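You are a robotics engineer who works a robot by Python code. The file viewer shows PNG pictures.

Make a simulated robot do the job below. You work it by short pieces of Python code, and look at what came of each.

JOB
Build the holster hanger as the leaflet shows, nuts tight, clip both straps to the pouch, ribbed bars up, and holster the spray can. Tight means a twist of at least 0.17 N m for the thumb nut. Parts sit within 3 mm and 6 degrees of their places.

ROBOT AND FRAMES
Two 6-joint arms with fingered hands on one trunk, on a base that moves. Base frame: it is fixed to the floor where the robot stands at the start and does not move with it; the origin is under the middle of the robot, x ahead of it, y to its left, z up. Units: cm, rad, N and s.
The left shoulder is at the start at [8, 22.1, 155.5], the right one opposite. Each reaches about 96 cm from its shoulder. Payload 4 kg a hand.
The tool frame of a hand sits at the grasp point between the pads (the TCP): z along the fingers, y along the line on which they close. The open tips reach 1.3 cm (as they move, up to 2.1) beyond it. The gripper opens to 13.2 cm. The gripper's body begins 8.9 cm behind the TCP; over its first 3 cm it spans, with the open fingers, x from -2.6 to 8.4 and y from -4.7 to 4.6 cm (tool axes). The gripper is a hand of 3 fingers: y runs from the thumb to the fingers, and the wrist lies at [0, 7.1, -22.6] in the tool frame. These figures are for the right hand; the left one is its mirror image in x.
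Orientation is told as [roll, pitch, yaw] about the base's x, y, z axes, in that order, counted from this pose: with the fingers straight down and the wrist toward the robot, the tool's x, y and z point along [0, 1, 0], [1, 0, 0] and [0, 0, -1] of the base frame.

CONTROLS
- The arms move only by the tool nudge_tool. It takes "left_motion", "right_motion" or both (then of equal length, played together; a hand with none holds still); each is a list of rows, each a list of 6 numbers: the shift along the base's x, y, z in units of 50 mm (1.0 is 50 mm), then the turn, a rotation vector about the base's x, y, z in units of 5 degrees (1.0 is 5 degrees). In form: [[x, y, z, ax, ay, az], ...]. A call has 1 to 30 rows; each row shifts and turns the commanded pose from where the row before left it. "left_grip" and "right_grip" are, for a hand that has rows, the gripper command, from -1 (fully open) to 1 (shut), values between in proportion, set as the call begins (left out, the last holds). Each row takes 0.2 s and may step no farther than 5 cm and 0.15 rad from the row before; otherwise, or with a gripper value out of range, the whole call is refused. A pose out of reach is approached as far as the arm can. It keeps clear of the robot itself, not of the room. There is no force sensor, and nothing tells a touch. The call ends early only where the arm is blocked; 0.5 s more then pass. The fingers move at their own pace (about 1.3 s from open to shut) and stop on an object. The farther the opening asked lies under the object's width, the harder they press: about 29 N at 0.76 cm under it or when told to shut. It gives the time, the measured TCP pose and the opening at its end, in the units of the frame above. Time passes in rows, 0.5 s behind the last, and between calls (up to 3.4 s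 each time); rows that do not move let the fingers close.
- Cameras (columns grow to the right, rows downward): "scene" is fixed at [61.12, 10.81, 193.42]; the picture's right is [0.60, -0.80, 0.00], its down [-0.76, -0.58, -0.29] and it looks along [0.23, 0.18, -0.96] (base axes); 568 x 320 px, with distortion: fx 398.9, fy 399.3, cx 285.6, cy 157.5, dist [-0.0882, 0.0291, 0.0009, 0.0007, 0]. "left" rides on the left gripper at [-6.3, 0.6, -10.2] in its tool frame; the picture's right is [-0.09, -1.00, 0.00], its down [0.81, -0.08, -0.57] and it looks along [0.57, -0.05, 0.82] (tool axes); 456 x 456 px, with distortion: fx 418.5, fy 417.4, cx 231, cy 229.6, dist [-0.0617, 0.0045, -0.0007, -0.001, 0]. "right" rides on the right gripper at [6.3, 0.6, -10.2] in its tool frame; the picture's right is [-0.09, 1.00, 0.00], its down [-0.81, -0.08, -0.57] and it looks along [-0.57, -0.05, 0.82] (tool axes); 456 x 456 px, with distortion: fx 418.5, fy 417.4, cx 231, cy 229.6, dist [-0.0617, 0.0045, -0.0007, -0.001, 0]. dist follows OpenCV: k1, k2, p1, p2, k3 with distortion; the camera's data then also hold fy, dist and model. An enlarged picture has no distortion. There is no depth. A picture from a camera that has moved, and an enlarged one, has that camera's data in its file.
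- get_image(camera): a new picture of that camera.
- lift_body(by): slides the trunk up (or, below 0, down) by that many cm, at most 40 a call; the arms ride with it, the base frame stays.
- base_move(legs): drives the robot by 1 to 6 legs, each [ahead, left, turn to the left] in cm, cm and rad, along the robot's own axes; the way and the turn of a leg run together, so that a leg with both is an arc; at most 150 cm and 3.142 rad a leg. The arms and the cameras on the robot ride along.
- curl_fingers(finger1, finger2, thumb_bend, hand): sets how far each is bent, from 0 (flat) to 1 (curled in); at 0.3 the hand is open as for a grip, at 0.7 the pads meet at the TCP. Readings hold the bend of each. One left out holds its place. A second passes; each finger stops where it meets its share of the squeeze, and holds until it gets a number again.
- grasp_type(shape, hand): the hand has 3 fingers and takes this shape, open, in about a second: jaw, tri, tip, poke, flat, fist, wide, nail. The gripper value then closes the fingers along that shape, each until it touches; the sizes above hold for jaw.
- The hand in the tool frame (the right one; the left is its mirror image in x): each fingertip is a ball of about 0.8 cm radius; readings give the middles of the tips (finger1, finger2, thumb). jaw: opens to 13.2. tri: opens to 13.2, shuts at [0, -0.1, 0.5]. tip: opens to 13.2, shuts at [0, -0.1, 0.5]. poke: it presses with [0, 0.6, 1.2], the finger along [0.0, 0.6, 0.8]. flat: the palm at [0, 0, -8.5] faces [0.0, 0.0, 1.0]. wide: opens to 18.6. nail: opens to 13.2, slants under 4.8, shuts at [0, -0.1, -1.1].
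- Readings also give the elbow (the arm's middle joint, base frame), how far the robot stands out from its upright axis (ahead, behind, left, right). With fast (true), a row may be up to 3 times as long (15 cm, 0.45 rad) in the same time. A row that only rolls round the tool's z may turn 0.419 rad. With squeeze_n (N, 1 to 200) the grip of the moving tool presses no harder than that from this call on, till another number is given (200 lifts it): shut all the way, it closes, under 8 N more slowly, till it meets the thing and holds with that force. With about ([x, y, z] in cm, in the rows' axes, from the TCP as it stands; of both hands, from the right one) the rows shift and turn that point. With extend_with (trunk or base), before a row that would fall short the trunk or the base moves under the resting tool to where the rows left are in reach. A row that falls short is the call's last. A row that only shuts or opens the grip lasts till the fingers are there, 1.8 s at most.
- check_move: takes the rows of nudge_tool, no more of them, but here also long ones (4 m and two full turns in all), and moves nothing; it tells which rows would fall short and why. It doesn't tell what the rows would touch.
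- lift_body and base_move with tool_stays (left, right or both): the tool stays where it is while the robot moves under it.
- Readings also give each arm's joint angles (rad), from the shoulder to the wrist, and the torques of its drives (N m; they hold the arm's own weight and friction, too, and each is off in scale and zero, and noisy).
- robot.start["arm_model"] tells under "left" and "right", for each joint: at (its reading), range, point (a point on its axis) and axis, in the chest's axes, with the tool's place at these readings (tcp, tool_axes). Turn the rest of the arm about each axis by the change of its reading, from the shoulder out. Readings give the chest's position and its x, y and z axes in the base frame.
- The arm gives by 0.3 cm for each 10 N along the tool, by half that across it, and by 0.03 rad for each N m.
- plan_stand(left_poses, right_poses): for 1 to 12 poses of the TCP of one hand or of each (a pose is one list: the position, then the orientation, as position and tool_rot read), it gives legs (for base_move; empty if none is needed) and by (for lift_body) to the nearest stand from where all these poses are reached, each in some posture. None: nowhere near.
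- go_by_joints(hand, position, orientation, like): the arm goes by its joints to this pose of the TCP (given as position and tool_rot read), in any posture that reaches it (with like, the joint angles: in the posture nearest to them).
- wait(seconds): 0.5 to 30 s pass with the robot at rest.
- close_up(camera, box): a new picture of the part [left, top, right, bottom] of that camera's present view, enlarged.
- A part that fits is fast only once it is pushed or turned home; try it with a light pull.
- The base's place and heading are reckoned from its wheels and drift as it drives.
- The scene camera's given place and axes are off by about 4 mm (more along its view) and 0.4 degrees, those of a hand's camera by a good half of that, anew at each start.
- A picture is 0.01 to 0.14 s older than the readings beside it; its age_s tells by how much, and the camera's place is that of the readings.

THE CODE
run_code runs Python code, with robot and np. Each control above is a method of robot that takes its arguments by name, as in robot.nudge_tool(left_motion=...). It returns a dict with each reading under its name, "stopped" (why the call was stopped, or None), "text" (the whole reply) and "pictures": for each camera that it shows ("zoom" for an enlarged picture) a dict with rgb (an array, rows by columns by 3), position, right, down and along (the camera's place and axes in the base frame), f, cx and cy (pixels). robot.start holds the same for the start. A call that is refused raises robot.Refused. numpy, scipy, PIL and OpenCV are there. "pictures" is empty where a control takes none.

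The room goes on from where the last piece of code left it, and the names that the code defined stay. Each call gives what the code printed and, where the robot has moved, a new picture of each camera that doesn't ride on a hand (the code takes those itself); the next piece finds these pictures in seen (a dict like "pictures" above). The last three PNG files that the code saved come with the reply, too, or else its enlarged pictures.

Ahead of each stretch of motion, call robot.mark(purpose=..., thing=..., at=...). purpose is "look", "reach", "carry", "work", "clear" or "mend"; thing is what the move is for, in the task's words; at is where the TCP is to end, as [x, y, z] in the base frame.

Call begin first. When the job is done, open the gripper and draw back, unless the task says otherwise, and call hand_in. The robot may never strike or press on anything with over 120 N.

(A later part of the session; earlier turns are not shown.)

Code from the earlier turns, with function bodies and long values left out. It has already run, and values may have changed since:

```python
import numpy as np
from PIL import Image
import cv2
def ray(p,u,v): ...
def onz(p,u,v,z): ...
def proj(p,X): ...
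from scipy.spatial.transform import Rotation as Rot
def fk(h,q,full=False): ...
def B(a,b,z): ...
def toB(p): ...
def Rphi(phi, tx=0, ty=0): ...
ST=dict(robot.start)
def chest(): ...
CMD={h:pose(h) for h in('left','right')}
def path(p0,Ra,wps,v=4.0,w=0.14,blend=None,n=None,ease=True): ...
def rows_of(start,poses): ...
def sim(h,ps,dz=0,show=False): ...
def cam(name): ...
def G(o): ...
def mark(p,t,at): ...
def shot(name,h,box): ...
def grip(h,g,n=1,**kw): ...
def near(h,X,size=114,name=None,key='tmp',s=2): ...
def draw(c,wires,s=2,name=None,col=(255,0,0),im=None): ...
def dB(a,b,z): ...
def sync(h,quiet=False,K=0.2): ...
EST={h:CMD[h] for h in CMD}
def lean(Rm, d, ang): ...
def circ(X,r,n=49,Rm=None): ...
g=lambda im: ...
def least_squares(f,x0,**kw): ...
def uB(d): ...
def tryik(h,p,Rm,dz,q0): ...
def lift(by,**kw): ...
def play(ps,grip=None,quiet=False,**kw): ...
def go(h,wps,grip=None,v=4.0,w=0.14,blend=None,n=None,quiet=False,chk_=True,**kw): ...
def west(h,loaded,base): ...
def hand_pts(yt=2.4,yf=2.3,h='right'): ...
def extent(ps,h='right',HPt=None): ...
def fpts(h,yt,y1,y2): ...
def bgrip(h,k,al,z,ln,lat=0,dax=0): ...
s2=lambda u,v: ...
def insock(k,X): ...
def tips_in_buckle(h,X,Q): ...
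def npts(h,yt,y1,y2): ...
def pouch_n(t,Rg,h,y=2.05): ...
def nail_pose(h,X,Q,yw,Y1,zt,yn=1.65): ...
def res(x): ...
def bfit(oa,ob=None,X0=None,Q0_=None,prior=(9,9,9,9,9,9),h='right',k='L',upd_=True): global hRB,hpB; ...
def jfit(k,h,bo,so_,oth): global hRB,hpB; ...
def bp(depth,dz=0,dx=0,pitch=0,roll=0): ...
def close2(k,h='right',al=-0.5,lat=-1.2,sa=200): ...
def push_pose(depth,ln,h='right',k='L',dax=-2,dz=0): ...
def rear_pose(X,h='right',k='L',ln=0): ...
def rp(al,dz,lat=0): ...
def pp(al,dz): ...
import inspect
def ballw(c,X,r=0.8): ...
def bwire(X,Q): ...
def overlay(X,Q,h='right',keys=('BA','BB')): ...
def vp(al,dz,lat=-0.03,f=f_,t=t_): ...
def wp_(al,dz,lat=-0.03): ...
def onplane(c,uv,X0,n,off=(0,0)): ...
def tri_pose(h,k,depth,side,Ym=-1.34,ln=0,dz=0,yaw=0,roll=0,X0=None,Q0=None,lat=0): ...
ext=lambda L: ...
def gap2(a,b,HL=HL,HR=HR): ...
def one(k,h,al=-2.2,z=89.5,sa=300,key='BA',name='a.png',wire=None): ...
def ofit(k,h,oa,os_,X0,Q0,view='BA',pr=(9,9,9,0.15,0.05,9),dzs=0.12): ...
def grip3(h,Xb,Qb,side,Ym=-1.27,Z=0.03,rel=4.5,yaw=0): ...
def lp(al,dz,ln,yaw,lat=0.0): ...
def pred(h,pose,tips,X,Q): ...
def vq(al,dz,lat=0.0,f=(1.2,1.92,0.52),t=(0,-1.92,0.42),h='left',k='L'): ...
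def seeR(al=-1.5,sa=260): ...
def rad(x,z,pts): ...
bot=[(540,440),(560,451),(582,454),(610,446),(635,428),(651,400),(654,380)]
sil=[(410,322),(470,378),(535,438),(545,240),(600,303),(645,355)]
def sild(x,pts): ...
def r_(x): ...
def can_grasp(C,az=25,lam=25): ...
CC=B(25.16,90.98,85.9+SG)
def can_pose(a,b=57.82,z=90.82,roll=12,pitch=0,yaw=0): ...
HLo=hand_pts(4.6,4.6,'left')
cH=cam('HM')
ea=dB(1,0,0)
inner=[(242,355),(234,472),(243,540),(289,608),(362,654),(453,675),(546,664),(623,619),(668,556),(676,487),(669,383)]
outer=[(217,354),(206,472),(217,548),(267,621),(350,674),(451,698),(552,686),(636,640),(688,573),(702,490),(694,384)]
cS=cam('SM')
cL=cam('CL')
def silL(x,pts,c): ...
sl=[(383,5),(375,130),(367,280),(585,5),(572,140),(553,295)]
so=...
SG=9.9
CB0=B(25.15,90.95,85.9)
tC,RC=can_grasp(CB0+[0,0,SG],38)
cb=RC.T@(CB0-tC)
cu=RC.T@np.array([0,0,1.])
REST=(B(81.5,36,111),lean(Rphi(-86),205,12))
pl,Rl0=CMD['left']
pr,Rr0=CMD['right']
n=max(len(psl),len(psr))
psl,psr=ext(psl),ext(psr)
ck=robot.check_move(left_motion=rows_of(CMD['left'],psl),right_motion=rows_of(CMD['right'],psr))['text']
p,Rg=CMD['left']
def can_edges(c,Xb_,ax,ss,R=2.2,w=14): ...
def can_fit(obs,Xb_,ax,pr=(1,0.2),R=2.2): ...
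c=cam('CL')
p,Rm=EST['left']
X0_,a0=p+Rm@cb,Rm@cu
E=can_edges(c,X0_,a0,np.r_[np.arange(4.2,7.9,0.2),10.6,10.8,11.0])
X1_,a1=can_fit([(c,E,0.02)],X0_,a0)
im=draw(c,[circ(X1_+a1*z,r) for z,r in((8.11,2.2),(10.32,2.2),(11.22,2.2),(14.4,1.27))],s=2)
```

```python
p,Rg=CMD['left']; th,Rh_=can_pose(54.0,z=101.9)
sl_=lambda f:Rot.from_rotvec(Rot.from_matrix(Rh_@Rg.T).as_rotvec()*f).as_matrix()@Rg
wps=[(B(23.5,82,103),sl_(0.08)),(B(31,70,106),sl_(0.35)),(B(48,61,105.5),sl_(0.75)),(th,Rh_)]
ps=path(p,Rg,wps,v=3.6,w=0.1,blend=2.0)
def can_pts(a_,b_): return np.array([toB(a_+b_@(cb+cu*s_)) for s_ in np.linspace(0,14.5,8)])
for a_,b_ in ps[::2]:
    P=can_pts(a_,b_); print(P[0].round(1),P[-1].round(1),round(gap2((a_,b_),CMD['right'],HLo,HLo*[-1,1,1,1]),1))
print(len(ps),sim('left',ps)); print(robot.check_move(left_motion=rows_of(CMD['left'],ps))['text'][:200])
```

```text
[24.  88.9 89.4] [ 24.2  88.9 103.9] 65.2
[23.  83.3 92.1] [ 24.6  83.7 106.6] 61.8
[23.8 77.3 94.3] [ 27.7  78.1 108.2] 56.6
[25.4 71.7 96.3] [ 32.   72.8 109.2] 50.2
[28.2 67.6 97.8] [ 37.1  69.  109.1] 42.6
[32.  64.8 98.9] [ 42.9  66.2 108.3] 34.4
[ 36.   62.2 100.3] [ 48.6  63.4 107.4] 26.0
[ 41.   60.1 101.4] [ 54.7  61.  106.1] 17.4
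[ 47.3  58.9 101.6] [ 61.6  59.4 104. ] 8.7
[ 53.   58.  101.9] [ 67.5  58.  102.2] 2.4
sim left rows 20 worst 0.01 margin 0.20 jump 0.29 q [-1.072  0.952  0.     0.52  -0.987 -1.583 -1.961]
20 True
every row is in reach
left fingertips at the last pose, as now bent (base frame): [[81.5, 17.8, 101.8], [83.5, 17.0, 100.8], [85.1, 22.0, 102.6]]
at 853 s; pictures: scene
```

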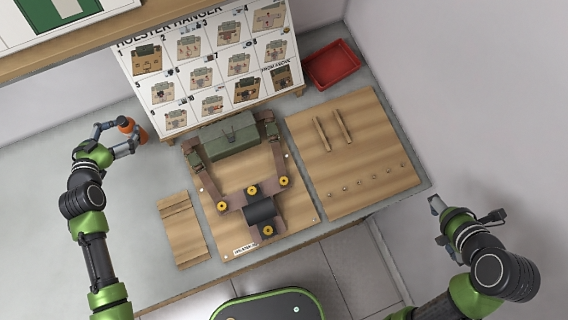

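```python
qr=np.array(ST['right_joint angles']); cp,cR=chest(); th,Rh_=can_pose(53.1,z=101.9,roll=10)
HRo=hand_pts(3.7,3.7,'right'); HLc=hand_pts(2.8,2.8,'left')
for dq in([0.3,0,0,0,0,0,0.5],[0.35,-0.1,0,0,0,-0.08,0.6],[0.45,-0.15,0,0,0,-0.1,0.6],[0.45,-0.3,0,-0.15,0,-0.1,0.6]):
    x,Rx,P,A=fk('right',qr+np.array(dq),True); ps_=(cp+cR@x,cR@Rx); print(dq,toB(ps_[0]),extent([ps_],'right',HRo),round(gap2((th,Rh_),ps_,HLc,HRo),1),'elbow',toB(cp+cR@P[2]).round(0),'wrist',toB(cp+cR@P[4]).round(0))
print(round(gap2((th,Rh_),CMD['right'],HLc,HRo),1))
c=cam('REF'); print(toB(onz(c,432,186,85.9)),toB(onz(c,370,217,0)),toB(onz(c,398,282,0)))
```

```text
[0.3, 0, 0, 0, 0, 0, 0.5] [ 81.347  28.275 110.924] a 73.2..90.4 b 13.0..34.1 zmin 109.1 12.0 elbow [ 54.  18. 109.] wrist [ 79.  19. 133.]
[0.35, -0.1, 0, 0, 0, -0.08, 0.6] [ 75.809  26.627 108.286] a 70.6..86.5 b 11.7..32.1 zmin 106.8 12.4 elbow [ 51.  18. 109.] wrist [ 78.  18. 130.]
[0.45, -0.15, 0, 0, 0, -0.1, 0.6] [ 74.213  24.423 107.211] a 68.9..84.9 b 9.4..29.5 zmin 105.6 14.9 elbow [ 49.  18. 109.] wrist [ 77.  15. 129.]
[0.45, -0.3, 0, -0.15, 0, -0.1, 0.6] [ 67.023  25.175 101.2  ] a 62.8..81.8 b 9.5..30.2 zmin 99.0 15.9 elbow [ 43.  19. 110.] wrist [ 76.  16. 121.]
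2.6
[ 43.553 110.877  85.9  ] [ 34.232 166.759   0.   ] [ 34.522 159.317   0.   ]
at 853 s; pictures: none, as the robot has not moved
```

```python
p,Rg=CMD['left']
wps=[(B(23.5,82,103),sl_(0.08)),(B(31,70,106),sl_(0.35)),(B(48,61,105.5),sl_(0.75)),(th,Rh_)]
psl=path(p,Rg,wps,v=3.6,w=0.1,blend=2.0)
x,Rx=fk('right',qr+np.array([0.3,0,0,0,0,0,0.5])); REST=(cp+cR@x,cR@Rx)
psr=path(*CMD['right'],[REST],v=1.2,w=0.08); n=len(psl); psr=ext(psr)
ck=robot.check_move(left_motion=rows_of(CMD['left'],psl),right_motion=rows_of(CMD['right'],psr))['text']; print(ck[:100],extent(psr,'right',HRo))
if ck.startswith('every row'):
    play({'left':psl,'right':psr},quiet=True); sync('left'); sync('right')
    near('left',CMD['left'][0],456,key='CL'); shot('SM','scene',[235,160,345,240])
    p,Rm=EST['left']; X0_,a0=p+Rm@cb,Rm@cu
    for key,nm in(('CL','a.png'),('SM','b.png')):
        c=cam(key); c['rgb']=g(c['rgb']); Rc_=np.c_[np.cross(Rm[:,1],a0),Rm[:,1],a0]; draw(c,[circ(X0_+a0*z,r,Rm=Rc_) for z,r in((0,2.2),(8.11,2.2),(10.32,2.2),(11.22,2.2),(14.4,1.27))],s=2,name=nm)
    print(ST['left_fingertips'])
```

```text
every row is in reach
left fingertips at the last pose, as now bent (base frame): [[80.8, 18.3, 101. a 71.8..90.4 b 13.0..42.9 zmin 109.1
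left at [ 63.197  57.714 102.282] phi -90.0 miss [ 0.036  0.068 -0.056] (cam-tcp [0.081 0.012 0.054] ) rot [ 0.001 -0.003 -0.001] open 3.99 chest 146.65
right at [ 81.343  28.287 110.919] phi -124.9 miss [-0.022  0.062 -0.024] (cam-tcp [ 0.25   0.029 -0.12 ] ) rot [-0.001  0.002 -0.001] open 6.0 chest 146.65
[[-1.23, 2.79, 0.53], [1.17, 2.72, 0.54], [-0.02, -2.72, 0.29]]
at 857 s; pictures: scene, a.png, b.png
```

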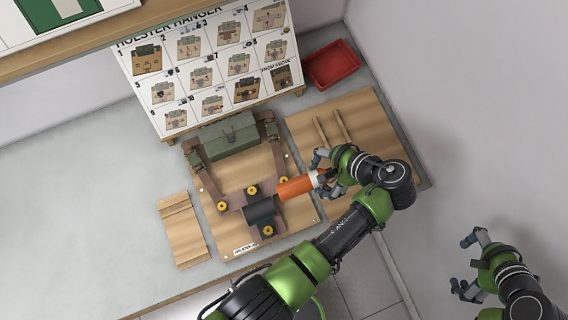

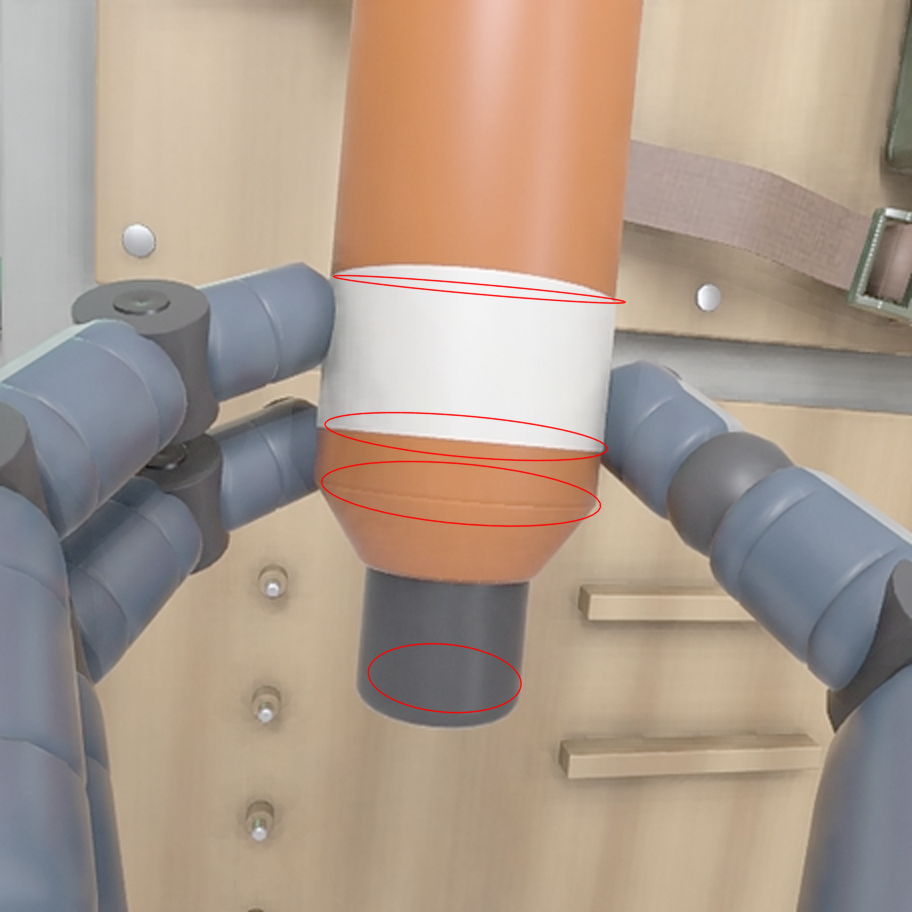

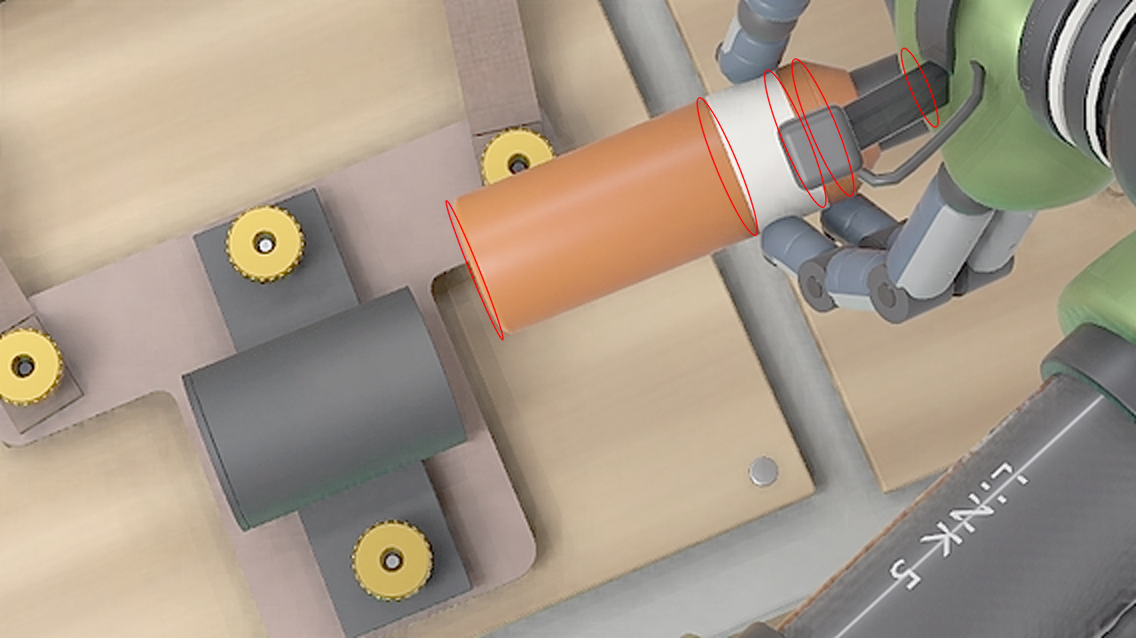

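```python
def frame_of(ax):
    e1=np.cross(ax,[0.1,0.2,0.97]); e1/=np.linalg.norm(e1); return e1,np.cross(ax,e1)
def can_feats(c,Xb_,ax,which):
    """predicted points, with the kind and its parameters"""
    F=[]
    for s_,R in which['sil']:
        X=Xb_+ax*s_; d=X-c['position']; dp=d-ax*(d@ax); D=np.linalg.norm(dp); e=np.cross(ax,dp/D)
        for sg in(-1,1):
            P=X-dp/D*R*R/D+sg*e*R*np.sqrt(1-R*R/D/D); F.append((P,P+ax*0.1))
    for s_,R,lim in which['ring']:
        X=Xb_+ax*s_; d=X-c['position']; dp=d-ax*(d@ax); n=-dp/np.linalg.norm(dp); e=np.cross(ax,n)
        for t_ in np.radians(np.linspace(-lim,lim,11)): F.append((X+R*(n*np.cos(t_)+e*np.sin(t_)),X+R*(n*np.cos(t_+.05)+e*np.sin(t_+.05))))
    F=np.array(F); return proj(c,F[:,0]),proj(c,F[:,1])
def snap(c,q,q2,w):
    im=cv2.GaussianBlur(c['rgb'].astype(np.float32),(0,0),0.7); t_=q2-q; t_/=np.linalg.norm(t_,axis=1)[:,None]; N=np.c_[-t_[:,1],t_[:,0]]; k=np.arange(-w,w+.01,0.25); out=[]
    for a_,n_,tt in zip(q,N,t_):
        pts=a_+k[:,None]*n_
        if pts.min()<2 or pts[:,0].max()>im.shape[1]-3 or pts[:,1].max()>im.shape[0]-3: out.append([np.nan]*2); continue
        v=sum(cv2.remap(im,(pts[:,0:1]+j*tt[0]).astype(np.float32),(pts[:,1:2]+j*tt[1]).astype(np.float32),cv2.INTER_LINEAR)[:,0] for j in(-2,-1,0,1,2))/5
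        gr=np.linalg.norm(v[:-4]-v[4:],axis=1); i=int(np.argmax(gr)); out.append(a_+k[i+2]*n_ if gr[i]>6 and 0<i<len(gr)-1 else [np.nan]*2)
    return np.array(out),N
OWN={'sil':[(s_,2.2) for s_ in np.r_[np.arange(3.5,7.9,0.3),10.7,11.0]]+[(s_,1.29) for s_ in(13.0,13.4,13.8)],'ring':[(8.11,2.2,62),(10.32,2.2,62)]}
def can_fit2(views,Xb_,ax,ws=(12,6,3,2),pr=0.6):
    for w in ws:
        e1,e2=frame_of(ax); M=Xb_+ax*SG; obs=[]
        for c,wh,sg,off in views:
            q,q2=can_feats(c,Xb_,ax,wh); E,N=snap(c,q+off,q2+off,w*c.get('ws',1)); obs.append((c,wh,sg,off,E,N,~np.isnan(E[:,0])))
        def mk(x): a_=ax+x[3]*e1+x[4]*e2; a_/=np.linalg.norm(a_); return M+x[:3]-a_*SG,a_
        def r_(x):
            X,a_=mk(x); return np.concatenate([(((can_feats(c,X,a_,wh)[0]+off-E)*N).sum(1))[ok]/sg for c,wh,sg,off,E,N,ok in obs]+[x[:3]/pr,x[3:]/0.3])
        so=least_squares(r_,np.zeros(5),loss='soft_l1'); Xb_,ax=mk(so.x)
    sd=np.sqrt(np.diag(np.linalg.inv(so.jac.T@so.jac))); print('n',len(so.fun)-5,'median res',np.median(np.abs(so.fun[:-5])).round(2),'sd',sd.round(3)); return Xb_,ax
def can_draw(key,X,ax,name):
    c=cam(key); c['rgb']=g(c['rgb']); e1,e2=frame_of(ax); draw(c,[circ(X+ax*z,r,Rm=np.c_[e1,e2,ax]) for z,r in((0,2.2),(8.11,2.2),(10.32,2.2),(11.22,2.2),(14.4,1.27))],s=2,name=name)
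p,Rm=EST['left']; M0=p+Rm@(cb+cu*SG); a0=uB(0)*np.cos(0.2)+np.array([0,0,np.sin(0.2)])
X1_,a1=can_fit2([(cam('CL'),OWN,0.6,0)],M0-a0*SG,a0)
print('bottom',toB(X1_),'grip',toB(X1_+a1*SG),'nominal',toB(M0),'axis',toB(a1),np.degrees(np.arcsin(a1[2])))
can_draw('CL',X1_,a1,'a.png'); can_draw('SM',X1_,a1,'b.png')
```

```text
n 59 median res 0.42 sd [0.007 0.01  0.026 0.003 0.006]
bottom [ 53.318  58.079 100.413] grip [ 63.107  57.746 101.849] nominal [ 63.008  57.834 101.889] axis [ 0.989 -0.034  0.145] 8.34352113421963
at 857 s; pictures: a.png, b.png
```

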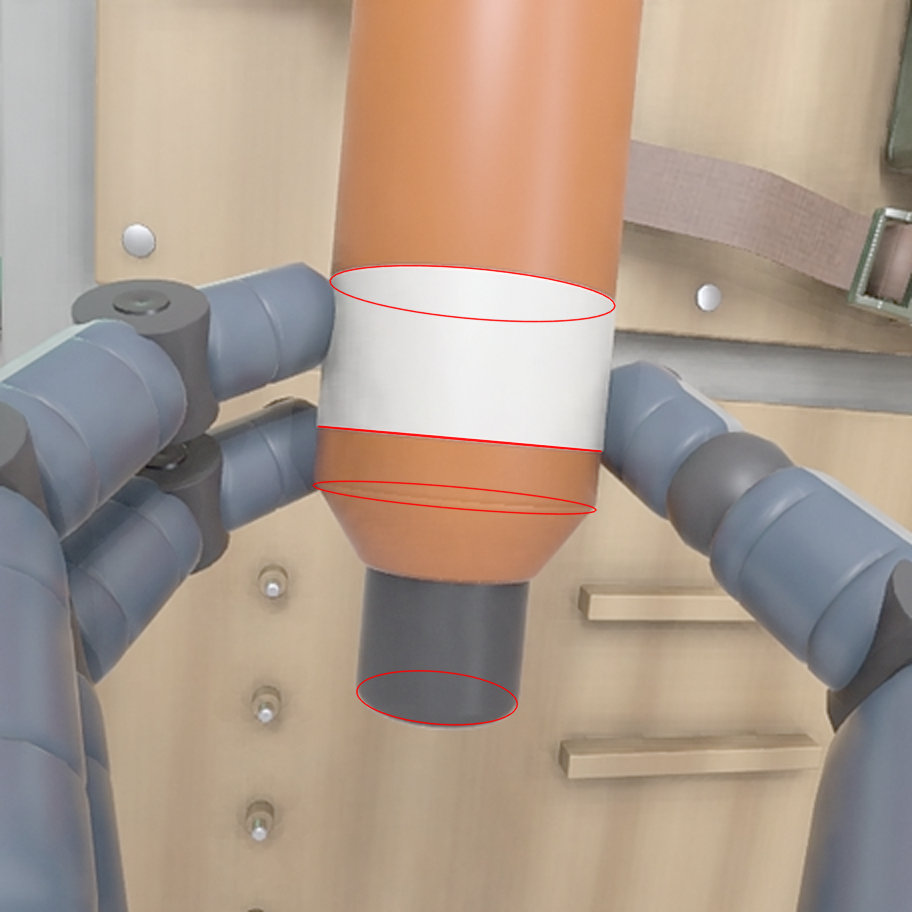

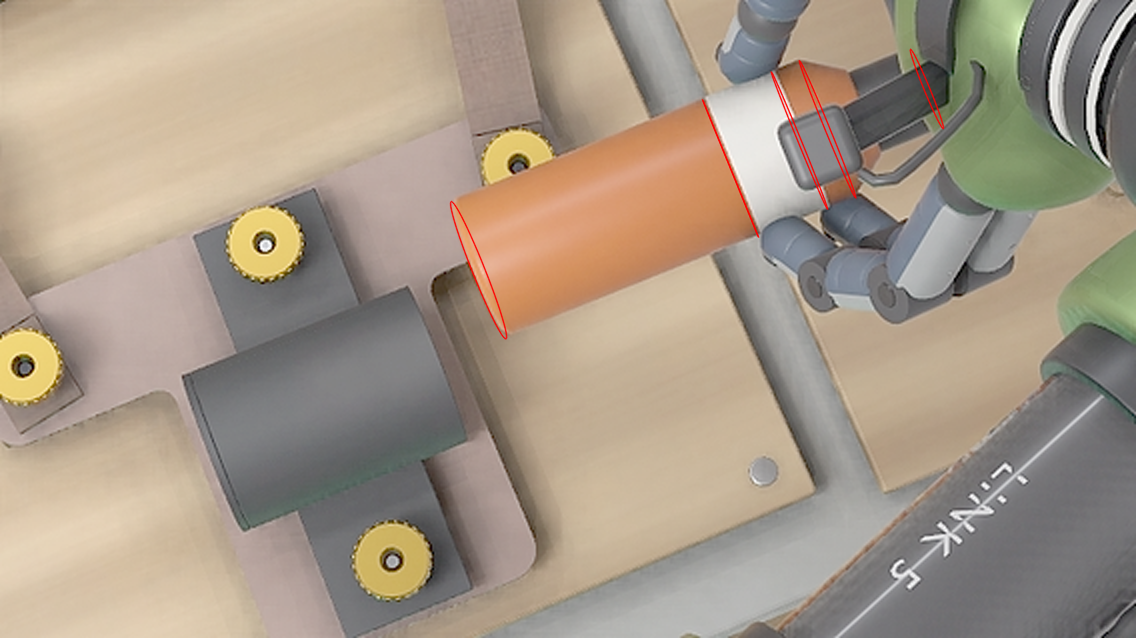

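```python
p,Rm=EST['left']; cb=Rm.T@(X1_-p); cu=Rm.T@a1; ql=np.array(ST['left_joint angles'])
for a_ in(52.9,44.0):
    for dz in(-11,-13):
        print(a_,dz,toB(can_pose(a_,57.85,roll=10,pitch=1)[0]),tryik('left',*can_pose(a_,57.85,roll=10,pitch=1),dz,ql))
def fin_clear(t,Rg,y=(2.75,2.8,2.72)):
    F=fpts('left',*y); X=toB(t+F[:,:3]@Rg.T); r=F[:,3]
    nut=np.hypot(np.maximum(np.hypot(X[:,0]-56.6,X[:,1]-62.8)-1.27,0),np.maximum(X[:,2]-90.5,0))-r
    return dict(nut=nut.min().round(2),plate=(X[:,2]-r-88.47).min().round(2),mouth=(X[:,0]-r-51.6).min().round(2))
for a_ in(52.9,48,47,46,45,43.95): print(a_,fin_clear(*can_pose(a_,57.85,roll=10)))
print('open',fin_clear(*can_pose(43.95,57.85,roll=10),y=(3.5,3.5,3.5)))
print(gap2(can_pose(52.9,57.85,z=101.9,roll=10,pitch=1),CMD['right'],HLc,HRo))
```

```text
52.9 -11 [62.944 57.823 91.41 ] (array([-1.06,  1.  ,  0.  ,  0.41, -0.98, -1.64, -2.  ]), np.float64(1.08))
52.9 -13 [62.944 57.823 91.41 ] (array([-1.06,  1.01,  0.  ,  0.45, -0.99, -1.67, -2.04]), np.float64(0.26))
44.0 -11 [54.044 57.823 91.41 ] (array([-1.01,  0.63,  0.  ,  1.09, -1.03, -1.76, -2.29]), np.float64(0.0))
44.0 -13 [54.044 57.823 91.41 ] (array([-1.01,  0.64,  0.  ,  1.14, -1.04, -1.79, -2.34]), np.float64(0.0))
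52.9 {'nut': np.float64(4.47), 'plate': np.float64(0.39), 'mouth': np.float64(9.25)}
48 {'nut': np.float64(0.7), 'plate': np.float64(0.39), 'mouth': np.float64(4.35)}
47 {'nut': np.float64(0.47), 'plate': np.float64(0.39), 'mouth': np.float64(3.35)}
46 {'nut': np.float64(0.56), 'plate': np.float64(0.39), 'mouth': np.float64(2.35)}
45 {'nut': np.float64(0.88), 'plate': np.float64(0.39), 'mouth': np.float64(1.35)}
43.95 {'nut': np.float64(1.41), 'plate': np.float64(0.39), 'mouth': np.float64(0.3)}
open {'nut': np.float64(1.25), 'plate': np.float64(0.26), 'mouth': np.float64(0.31)}
11.189508097499967
at 857 s; pictures: none, as the robot has not moved
```

```python
for dz in(-15,-18,-21,-24):
    q,e=tryik('left',*can_pose(52.9,57.85,roll=10,pitch=1),dz,ql); x,Rx,P,A=fk('left',q,True); q2,e2=tryik('left',*can_pose(43.9,57.85,roll=10),dz,ql); P2=fk('left',q2,True)[2]
    print(dz,q,e,q2,e2,toB(cp+cR@P[2]+[0,0,dz]).round(0),toB(cp+cR@P2[2]+[0,0,dz]).round(0),tryik('left',*CMD['left'],dz,ql))
for roll in(10,14,18): print(roll,tryik('left',*can_pose(52.9,57.85,roll=roll,pitch=1),-18,ql),fin_clear(*can_pose(47,57.85,roll=roll)))
print(ST['robot x, y, heading'],toB(np.r_[ST['robot x, y, heading'][:2],0]))
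```

```text
-15 [-1.06  1.04  0.    0.43 -1.   -1.67 -2.06] 0.0 [-1.01  0.65  0.    1.16 -1.06 -1.82 -2.39] 0.0 [ 43.  37. 116.] [ 34.  35. 104.] (array([-1.06,  0.93,  0.  ,  1.02, -1.01, -1.84, -2.38]), np.float64(0.0))
-18 [-1.06  1.    0.    0.6  -1.01 -1.74 -2.17] 0.0 [-1.01  0.67  0.    1.22 -1.07 -1.86 -2.46] 0.0 [ 42.  37. 112.] [ 35.  36. 102.] (array([-1.06,  0.96,  0.  ,  1.04, -1.02, -1.87, -2.43]), np.float64(0.0))
-21 [-1.06  1.    0.    0.7  -1.03 -1.79 -2.25] 0.0 [-1.01  0.69  0.    1.27 -1.09 -1.89 -2.53] 0.01 [ 42.  37. 109.] [35. 36. 99.] (array([-1.06,  1.  ,  0.  ,  1.06, -1.04, -1.9 , -2.48]), np.float64(0.0))
-24 [-1.06  1.01  0.    0.77 -1.04 -1.83 -2.32] 0.0 [-1.01  0.72  0.    1.31 -1.12 -1.92 -2.59] 0.0 [ 42.  37. 106.] [36. 36. 97.] (array([-1.06,  1.04,  0.  ,  1.07, -1.05, -1.92, -2.52]), np.float64(0.0))
10 (array([-1.06,  1.  ,  0.  ,  0.6 , -1.01, -1.74, -2.17]), np.float64(0.0)) {'nut': np.float64(0.47), 'plate': np.float64(0.39), 'mouth': np.float64(3.35)}
14 (array([-1.08,  0.98,  0.  ,  0.62, -1.07, -1.75, -2.14]), np.float64(0.01)) {'nut': np.float64(0.64), 'plate': np.float64(0.22), 'mouth': np.float64(3.35)}
18 (array([-1.09,  0.97,  0.  ,  0.63, -1.13, -1.75, -2.1 ]), np.float64(0.01)) {'nut': np.float64(0.81), 'plate': np.float64(0.05), 'mouth': np.float64(3.35)}
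[33.86, -2.7, 0.887] [30.943 14.012  0.   ]
at 857 s; pictures: none, as the robot has not moved
```

```python
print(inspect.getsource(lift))
mark('carry','spray can',can_pose(52.9,57.85,roll=10,pitch=1)[0])
lift(-17,tool_stays='left'); sync('left',K=0.8); sync('right',K=1)
t1,R1_=can_pose(53.0,57.85,z=95.5,roll=10,pitch=1.5); t2,R2_=can_pose(52.85,57.85,z=90.9,roll=10,pitch=0.8)
go('left',[(t1,R1_),(t2,R2_,1.3)],v=2.0,w=0.06,blend=1.0)
def can_look(box=[225,172,325,240]):
    global cb,cu
    near('left',CMD['left'][0],456,key='CL'); shot('SM','scene',box); p,Rm=EST['left']
    X,a_=can_fit2([(cam('CL'),OWN,0.6,0)],p+Rm@cb,Rm@cu,ws=(8,4,2,2)); print('bottom',toB(X).round(2),'grip',toB(X+a_*SG).round(2),'pitch %.1f yaw %.1f'%(np.degrees(np.arcsin(a_[2])),np.degrees(np.arcsin(toB(a_)[1]))),ST['left_joint torques'])
    cb=Rm.T@(X-p); cu=Rm.T@a_; can_draw('CL',X,a_,'a.png'); can_draw('SM',X,a_,'b.png'); return X,a_
X1_,a1=can_look()
```

```text
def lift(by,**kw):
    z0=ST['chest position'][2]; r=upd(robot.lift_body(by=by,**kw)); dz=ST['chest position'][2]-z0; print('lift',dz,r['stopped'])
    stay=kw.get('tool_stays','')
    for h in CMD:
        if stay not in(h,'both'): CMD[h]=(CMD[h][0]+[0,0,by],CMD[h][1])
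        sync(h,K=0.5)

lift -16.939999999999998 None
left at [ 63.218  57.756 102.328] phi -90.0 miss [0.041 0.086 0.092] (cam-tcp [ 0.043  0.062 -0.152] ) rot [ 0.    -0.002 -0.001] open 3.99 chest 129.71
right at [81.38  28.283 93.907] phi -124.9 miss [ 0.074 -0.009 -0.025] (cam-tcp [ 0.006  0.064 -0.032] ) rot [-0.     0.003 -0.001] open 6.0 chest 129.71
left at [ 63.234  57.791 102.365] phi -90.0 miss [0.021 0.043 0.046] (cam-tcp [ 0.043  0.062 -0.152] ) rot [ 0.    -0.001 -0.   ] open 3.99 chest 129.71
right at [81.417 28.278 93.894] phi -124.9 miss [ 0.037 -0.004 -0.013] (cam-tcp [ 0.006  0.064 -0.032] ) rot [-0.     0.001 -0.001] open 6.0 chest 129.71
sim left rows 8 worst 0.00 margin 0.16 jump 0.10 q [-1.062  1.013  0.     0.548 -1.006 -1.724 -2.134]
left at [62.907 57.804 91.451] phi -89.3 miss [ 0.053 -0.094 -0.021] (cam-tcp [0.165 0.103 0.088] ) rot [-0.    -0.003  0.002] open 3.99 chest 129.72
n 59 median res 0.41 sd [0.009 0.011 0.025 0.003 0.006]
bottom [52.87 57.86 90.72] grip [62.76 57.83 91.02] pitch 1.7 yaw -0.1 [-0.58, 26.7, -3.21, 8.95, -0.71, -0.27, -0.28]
at 863 s; pictures: scene, a.png, b.png
```

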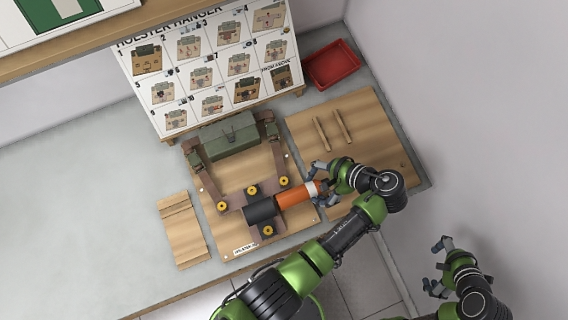

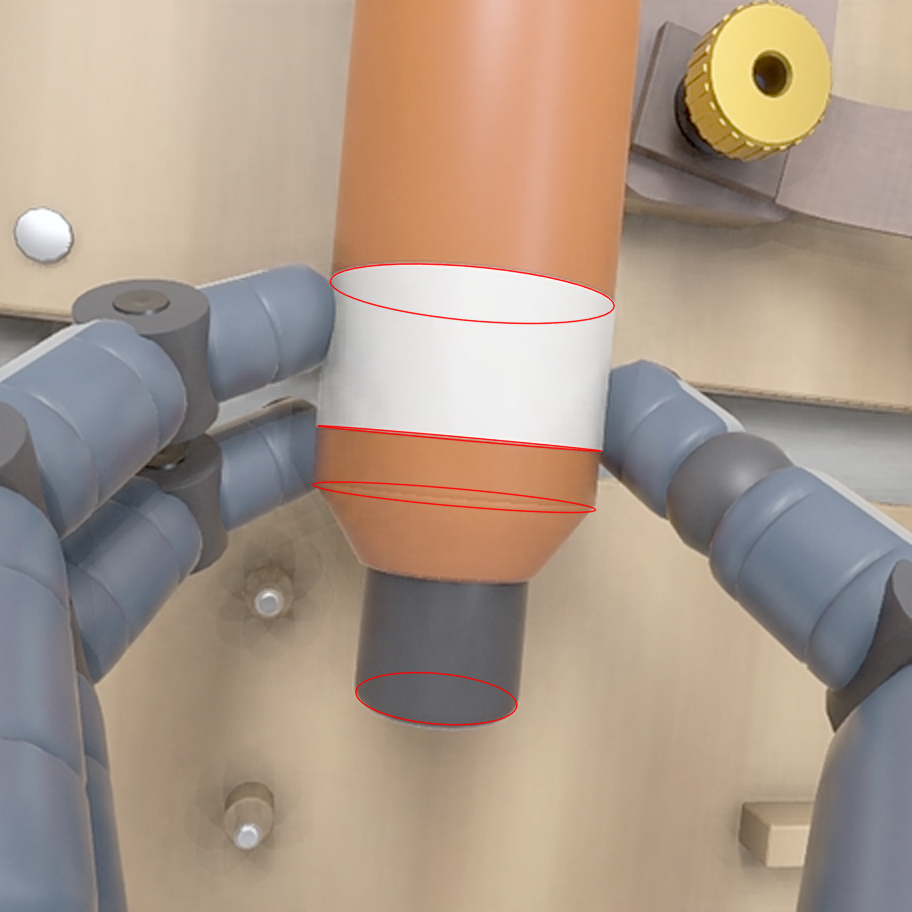

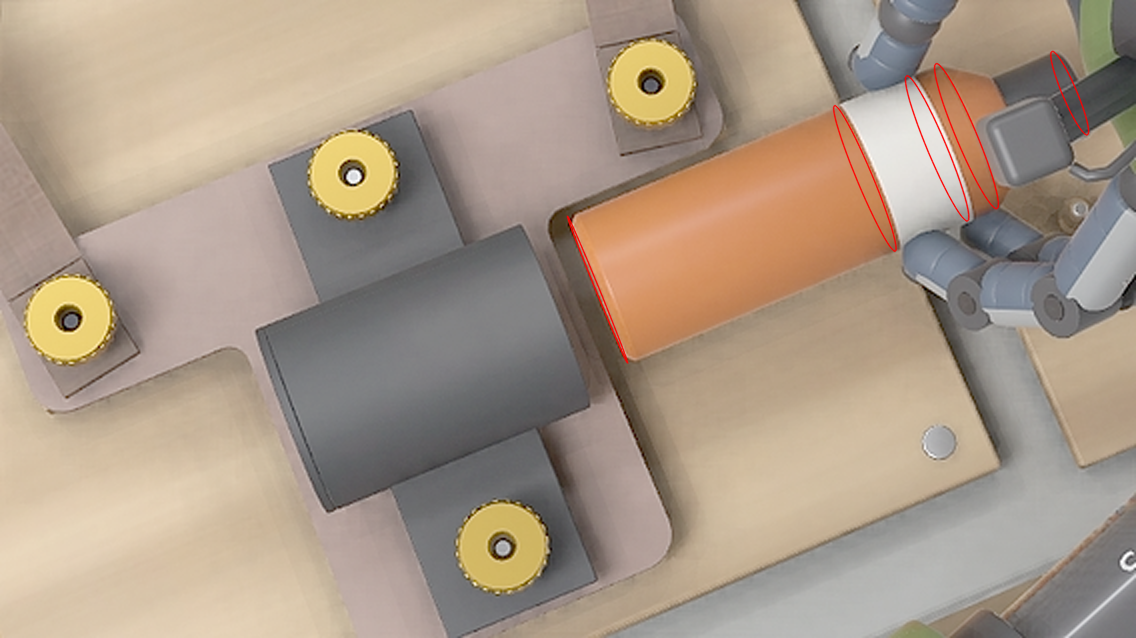

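```python
cS=cam('SM'); a_=uB(0)
def off_b(c,P,ax,w=5):
    q=proj(c,P); E,N=snap(c,q,proj(c,P+ax*0.1),w); d=((E-q)*N).sum(1); k=((proj(c,P+dB(0,0.1,0))-q)*N).sum(1)/0.1; return (d/k).round(2)
q,q2=can_feats(cS,X1_,a1,{'sil':[(s_,2.2) for s_ in(0.6,1.5,2.5,4,5.5,7)],'ring':[]}); E,N=snap(cS,q,q2,5)
k=((proj(cS,X1_+dB(0,0.1,0))-proj(cS,X1_))@N.T)/0.1; print('can sides',(((E-q)*N).sum(1)/k).round(2).reshape(-1,2).T)
A_=np.array([44.3,45,46,47,48,49,50,51,51.3])
print('holster far',off_b(cS,np.array([B(a,57.85+2.63,90.88) for a in A_]),a_))
print('holster near',off_b(cS,np.array([B(a,57.85-2.63,89.33) for a in(44.2,44.6,45,50.3,50.8,51.3)]),a_))
im=draw(dict(cS,rgb=g(cS['rgb'])),[np.array([B(a,60.48,90.88) for a in A_]),np.array([B(a,55.22,89.33) for a in A_])],s=2,name='b.png')
```

```text
can sides [[-0.04 -0.04 -0.06 -0.04  0.01  0.03]
 [-0.04 -0.04 -0.04 -0.04 -0.04 -0.1 ]]
holster far [-0.04 -0.04 -0.06 -0.07 -0.07 -0.09 -0.1  -0.11 -0.11]
holster near [-0.06 -0.06 -0.07 -0.13 -0.13 -0.14]
at 863 s; pictures: b.png
```

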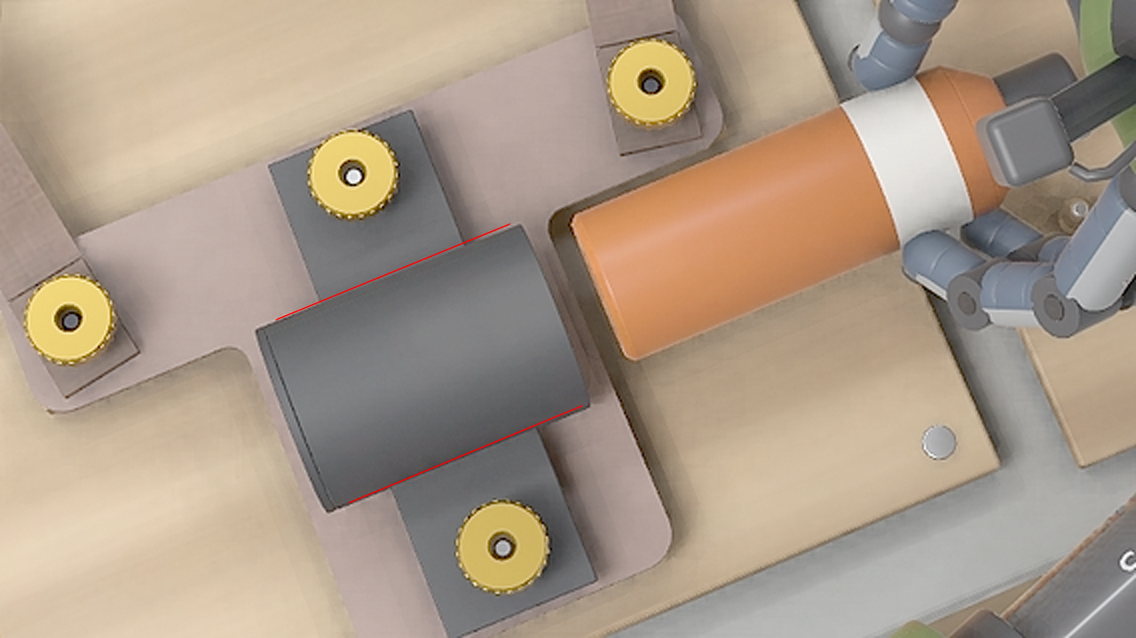

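```python
def hp(a,z=90.84,pitch=0.4): return can_pose(a,57.765+(51.6-a)*0.0105,z,roll=10,pitch=pitch,yaw=-0.6)
base_t=np.array(ST['left_joint torques'])
go('left',[hp(52.6,90.86,0.7)+(0.3,),hp(50.1)],v=0.55,w=0.03,blend=0)
X1_,a1=can_look(); print(west('left',ST['left_joint torques'],base_t))
```

```text
sim left rows 6 worst 0.01 margin 0.22 jump 0.06 q [-1.053  0.873  0.     0.809 -1.036 -1.785 -2.264]
left at [60.143 57.656 91.32 ] phi -90.1 miss [-0.062  0.031 -0.088] (cam-tcp [-0.043  0.055  0.12 ] ) rot [ 0.001  0.006 -0.001] open 3.69 chest 129.72
n 58 median res 0.43 sd [0.01  0.013 0.027 0.003 0.006]
bottom [50.07 57.78 90.74] grip [59.97 57.78 90.84] pitch 0.6 yaw 0.0 [-0.17, 25.25, -2.61, 8.64, -0.74, -0.15, -0.18]
[ 0.66 -0.68  1.95  0.03 -0.01 -0.06]
at 864 s; pictures: scene, a.png, b.png
```

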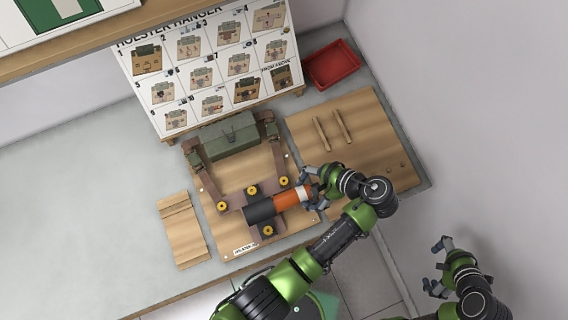

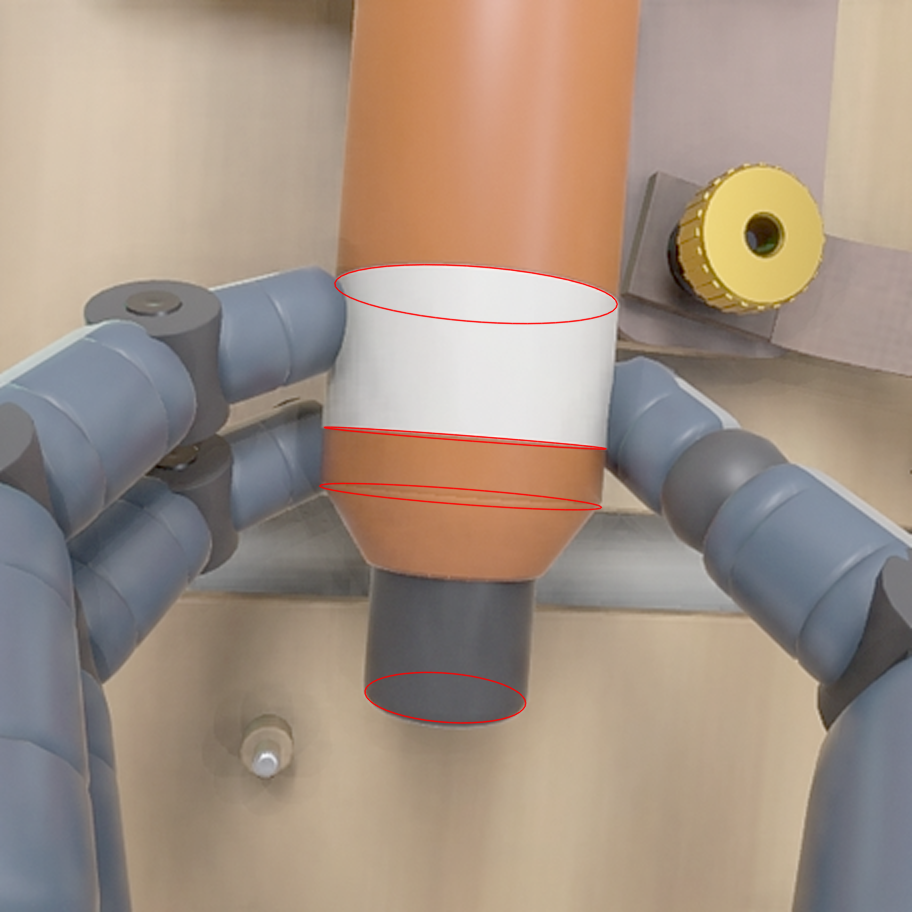

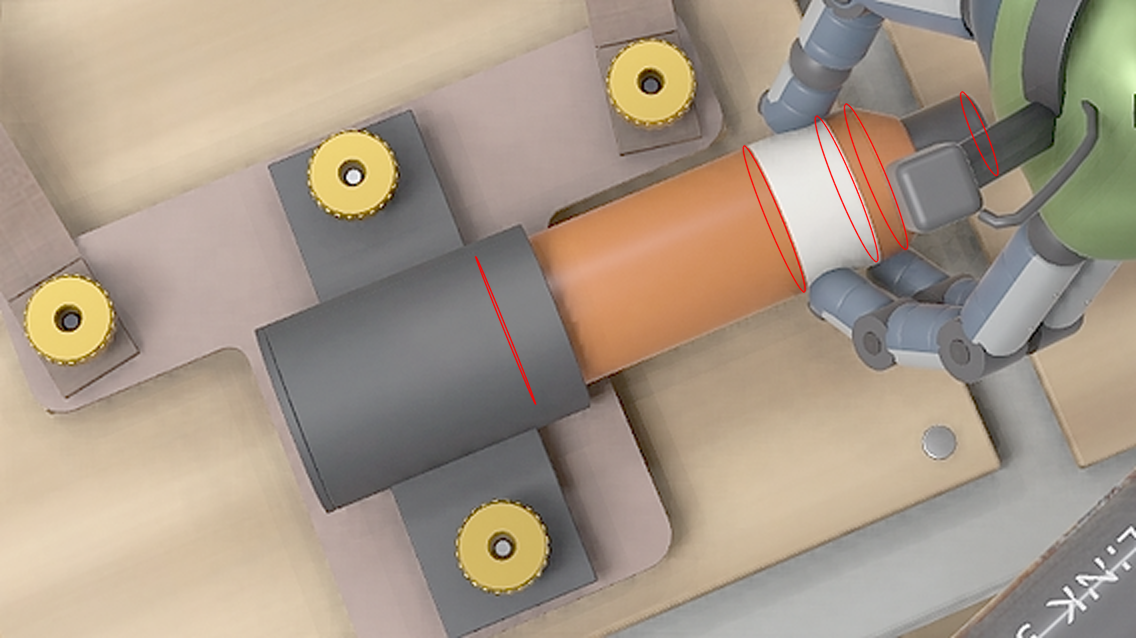

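```python
T=np.array(ST['left_fingertips']); yy=(-T[2,1],T[0,1],T[1,1]); print(T.tolist(),[fin_clear(*hp(a,90.8,0.2),y=yy) for a in(47,43.88)])
go('left',[hp(45.0,90.8,0.3),hp(43.88,90.78,0.2)+(0.4,)],v=0.9,w=0.03,blend=0.8)
X1_,a1=can_look(); print(west('left',ST['left_joint torques'],base_t))
```

```text
[[-1.26, 2.48, 0.4], [1.19, 2.46, 0.5], [-0.01, -2.67, 0.38]] [{'nut': np.float64(0.76), 'plate': np.float64(0.5), 'mouth': np.float64(3.32)}, {'nut': np.float64(1.56), 'plate': np.float64(0.5), 'mouth': np.float64(0.2)}]
sim left rows 10 worst 0.01 margin 0.17 jump 0.06 q [-1.022  0.657  0.     1.199 -1.077 -1.839 -2.452]
left at [53.945 57.621 91.288] phi -90.7 miss [-0.03   0.007 -0.023] (cam-tcp [0.042 0.027 0.02 ] ) rot [0.003 0.001 0.002] open 3.57 chest 129.72
n 36 median res 0.04 sd [0.011 0.012 0.025 0.004 0.007]
bottom [43.89 57.81 90.83] grip [53.79 57.69 90.78] pitch -0.2 yaw -0.7 [0.84, 20.95, -2.95, 8.69, -0.85, -0.32, -0.37]
[-0.8  -1.5   7.13  0.11  0.02  0.03]
at 868 s; pictures: scene, a.png, b.png
```

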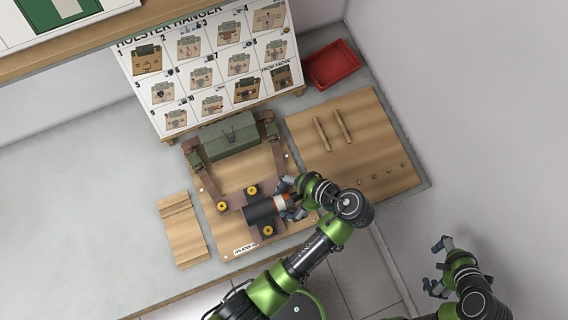

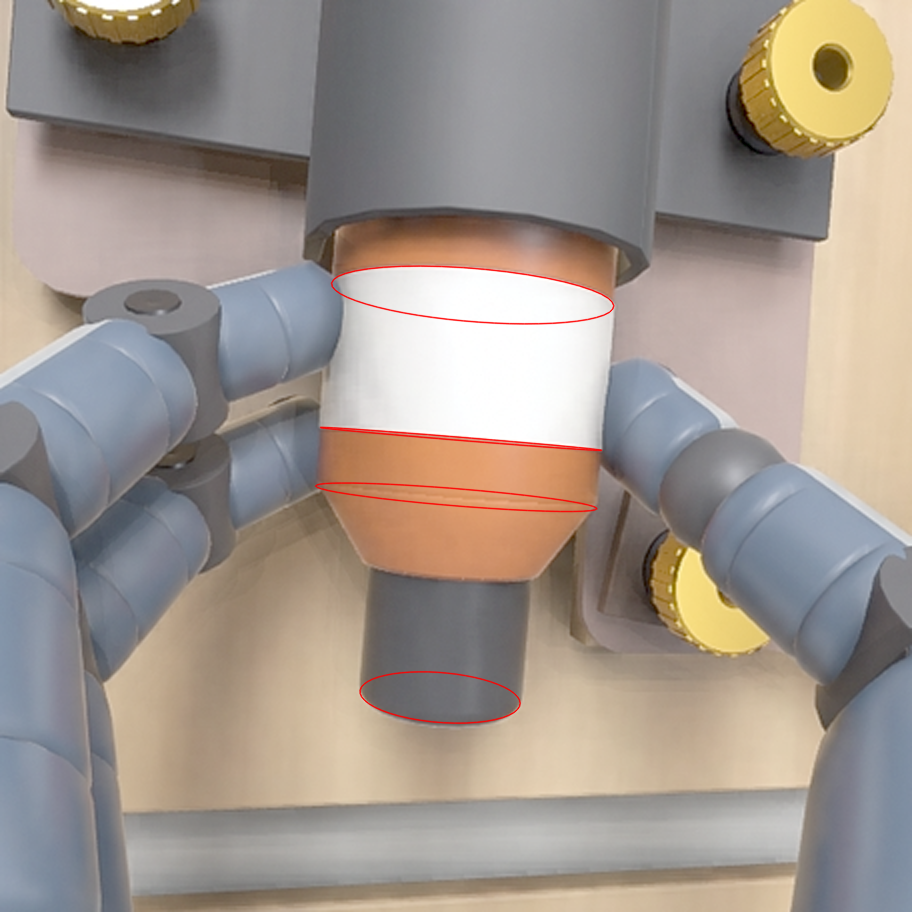

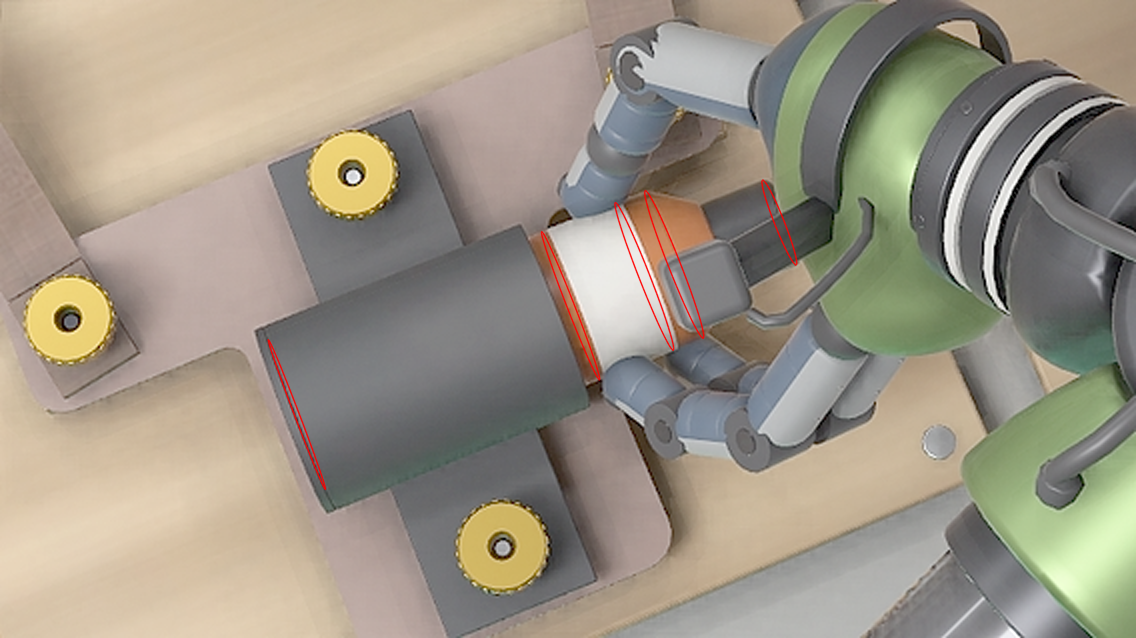

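```python
p,Rg=CMD['left']; ql=np.array(ST['left_joint angles'])
END=(B(30,52,108),lean(Rphi(-85),250,25)); print(tryik('left',*END,0,ql),extent([END],'left',hand_pts(7.4,7.4,'left')))
p1=p+dB(0.9,-0.2,2.6); p2=p+dB(1.0,-0.8,8.0)
ps1=path(p,Rg,[(p1,Rg,1.2),(p2,Rg,2.5)],blend=0.5); ps2=path(p2,Rg,[(B(46,55,105),Rot.from_matrix(np.array([Rg,END[1]])).mean().as_matrix()),END],v=3.5,w=0.12)
print([fin_clear(a_,b_,y=(3.6,3.6,3.6)) for a_,b_ in ps1[:3]],extent(ps2,'left',hand_pts(7.4,7.4,'left')),sim('left',ps1+ps2))
ck=robot.check_move(left_motion=rows_of(CMD['left'],ps1+ps2))['text']; print(ck[:100])
```

```text
(array([-0.81,  0.11,  0.  ,  2.57, -0.88, -1.9 , -2.74]), np.float64(7.94)) a 19.8..33.6 b 30.5..61.1 zmin 103.7
sim left rows 15 worst 7.94 margin -0.20 jump 0.21 q [-0.814  0.11   0.     2.566 -0.878 -1.9   -2.743]
[{'nut': np.float64(1.78), 'plate': np.float64(1.12), 'mouth': np.float64(0.47)}, {'nut': np.float64(2.57), 'plate': np.float64(2.24), 'mouth': np.float64(0.86)}, {'nut': np.float64(4.15), 'plate': np.float64(3.96), 'mouth': np.float64(1.1)}] a 19.8..72.0 b 30.5..67.2 zmin 96.6 False
left hand would fall short: row 13, 14, 15 (row 13: joint 3 at its end (1 is at the shoulder); short
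at 868 s; pictures: scene
```

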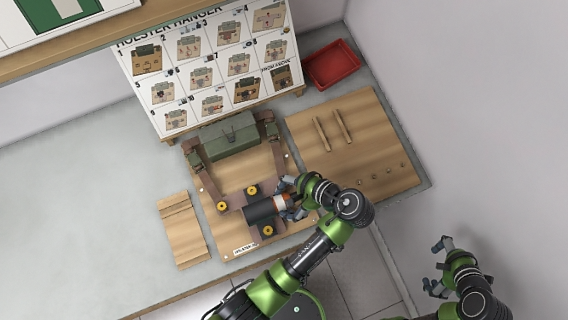

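```python
END=(B(27,63,106),lean(Rphi(-68),265,28)); print(tryik('left',*END,0,ql))
ps2=path(p2,Rg,[(B(44,60,104),Rot.from_matrix(np.array([Rg,END[1]])).mean().as_matrix()),END],v=3.8,w=0.12)
print(extent(ps2,'left',hand_pts(7.4,7.4,'left')),sim('left',ps1+ps2))
ck=robot.check_move(left_motion=rows_of(CMD['left'],ps1+ps2))['text']; print(ck[:100])
if ck.startswith('every row'):
    mark('clear','spray can',END[0])
    grip('left',G(6.0),1)
    play({'left':ps1},quiet=True); sync('left')
    near('left',B(52,57.8,91),456,key='F1'); c=cam('F1'); c['rgb']=g(c['rgb']); draw(c,[],s=2,name='a.png')
    play({'left':ps2,'right':[CMD['right']]},{'left':-1,'right':G(8)},quiet=True); sync('left')
    shot('FS','scene',[160,95,340,255]); c=cam('FS'); c['rgb']=g(c['rgb']); draw(c,[],s=2.4,name='b.png')
```

```text
(array([-0.53,  0.16,  0.  ,  2.55, -0.85, -1.72, -2.56]), np.float64(0.0))
sim left rows 15 worst 0.01 margin -0.18 jump 0.18 q [-0.529  0.164  0.     2.548 -0.846 -1.723 -2.555]
a 18.0..72.1 b 40.5..71.0 zmin 96.4 True
every row is in reach
left fingertips at the last pose, as now bent (base frame): [[52.8, 40.2, 104.
open 5.93 bend [0.52, 0.52, 0.52] tips [[-1.17, 3.81, 0.5], [1.19, 3.67, 0.44], [-0.04, -3.92, 0.38]]
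left at [54.932 56.803 99.286] phi -90.8 miss [-0.063 -0.09  -0.012] (cam-tcp [-0.035  0.034 -0.188] ) rot [ 0.003 -0.    -0.001] open 5.95 chest 129.72
left at [ 26.964  63.018 106.001] phi -65.1 miss [-0.182  0.092  0.005] (cam-tcp [ 0.066 -0.094  0.151] ) rot [ 0.001  0.004 -0.001] open 13.09 chest 129.62
at 874 s; pictures: scene, a.png, b.png
```

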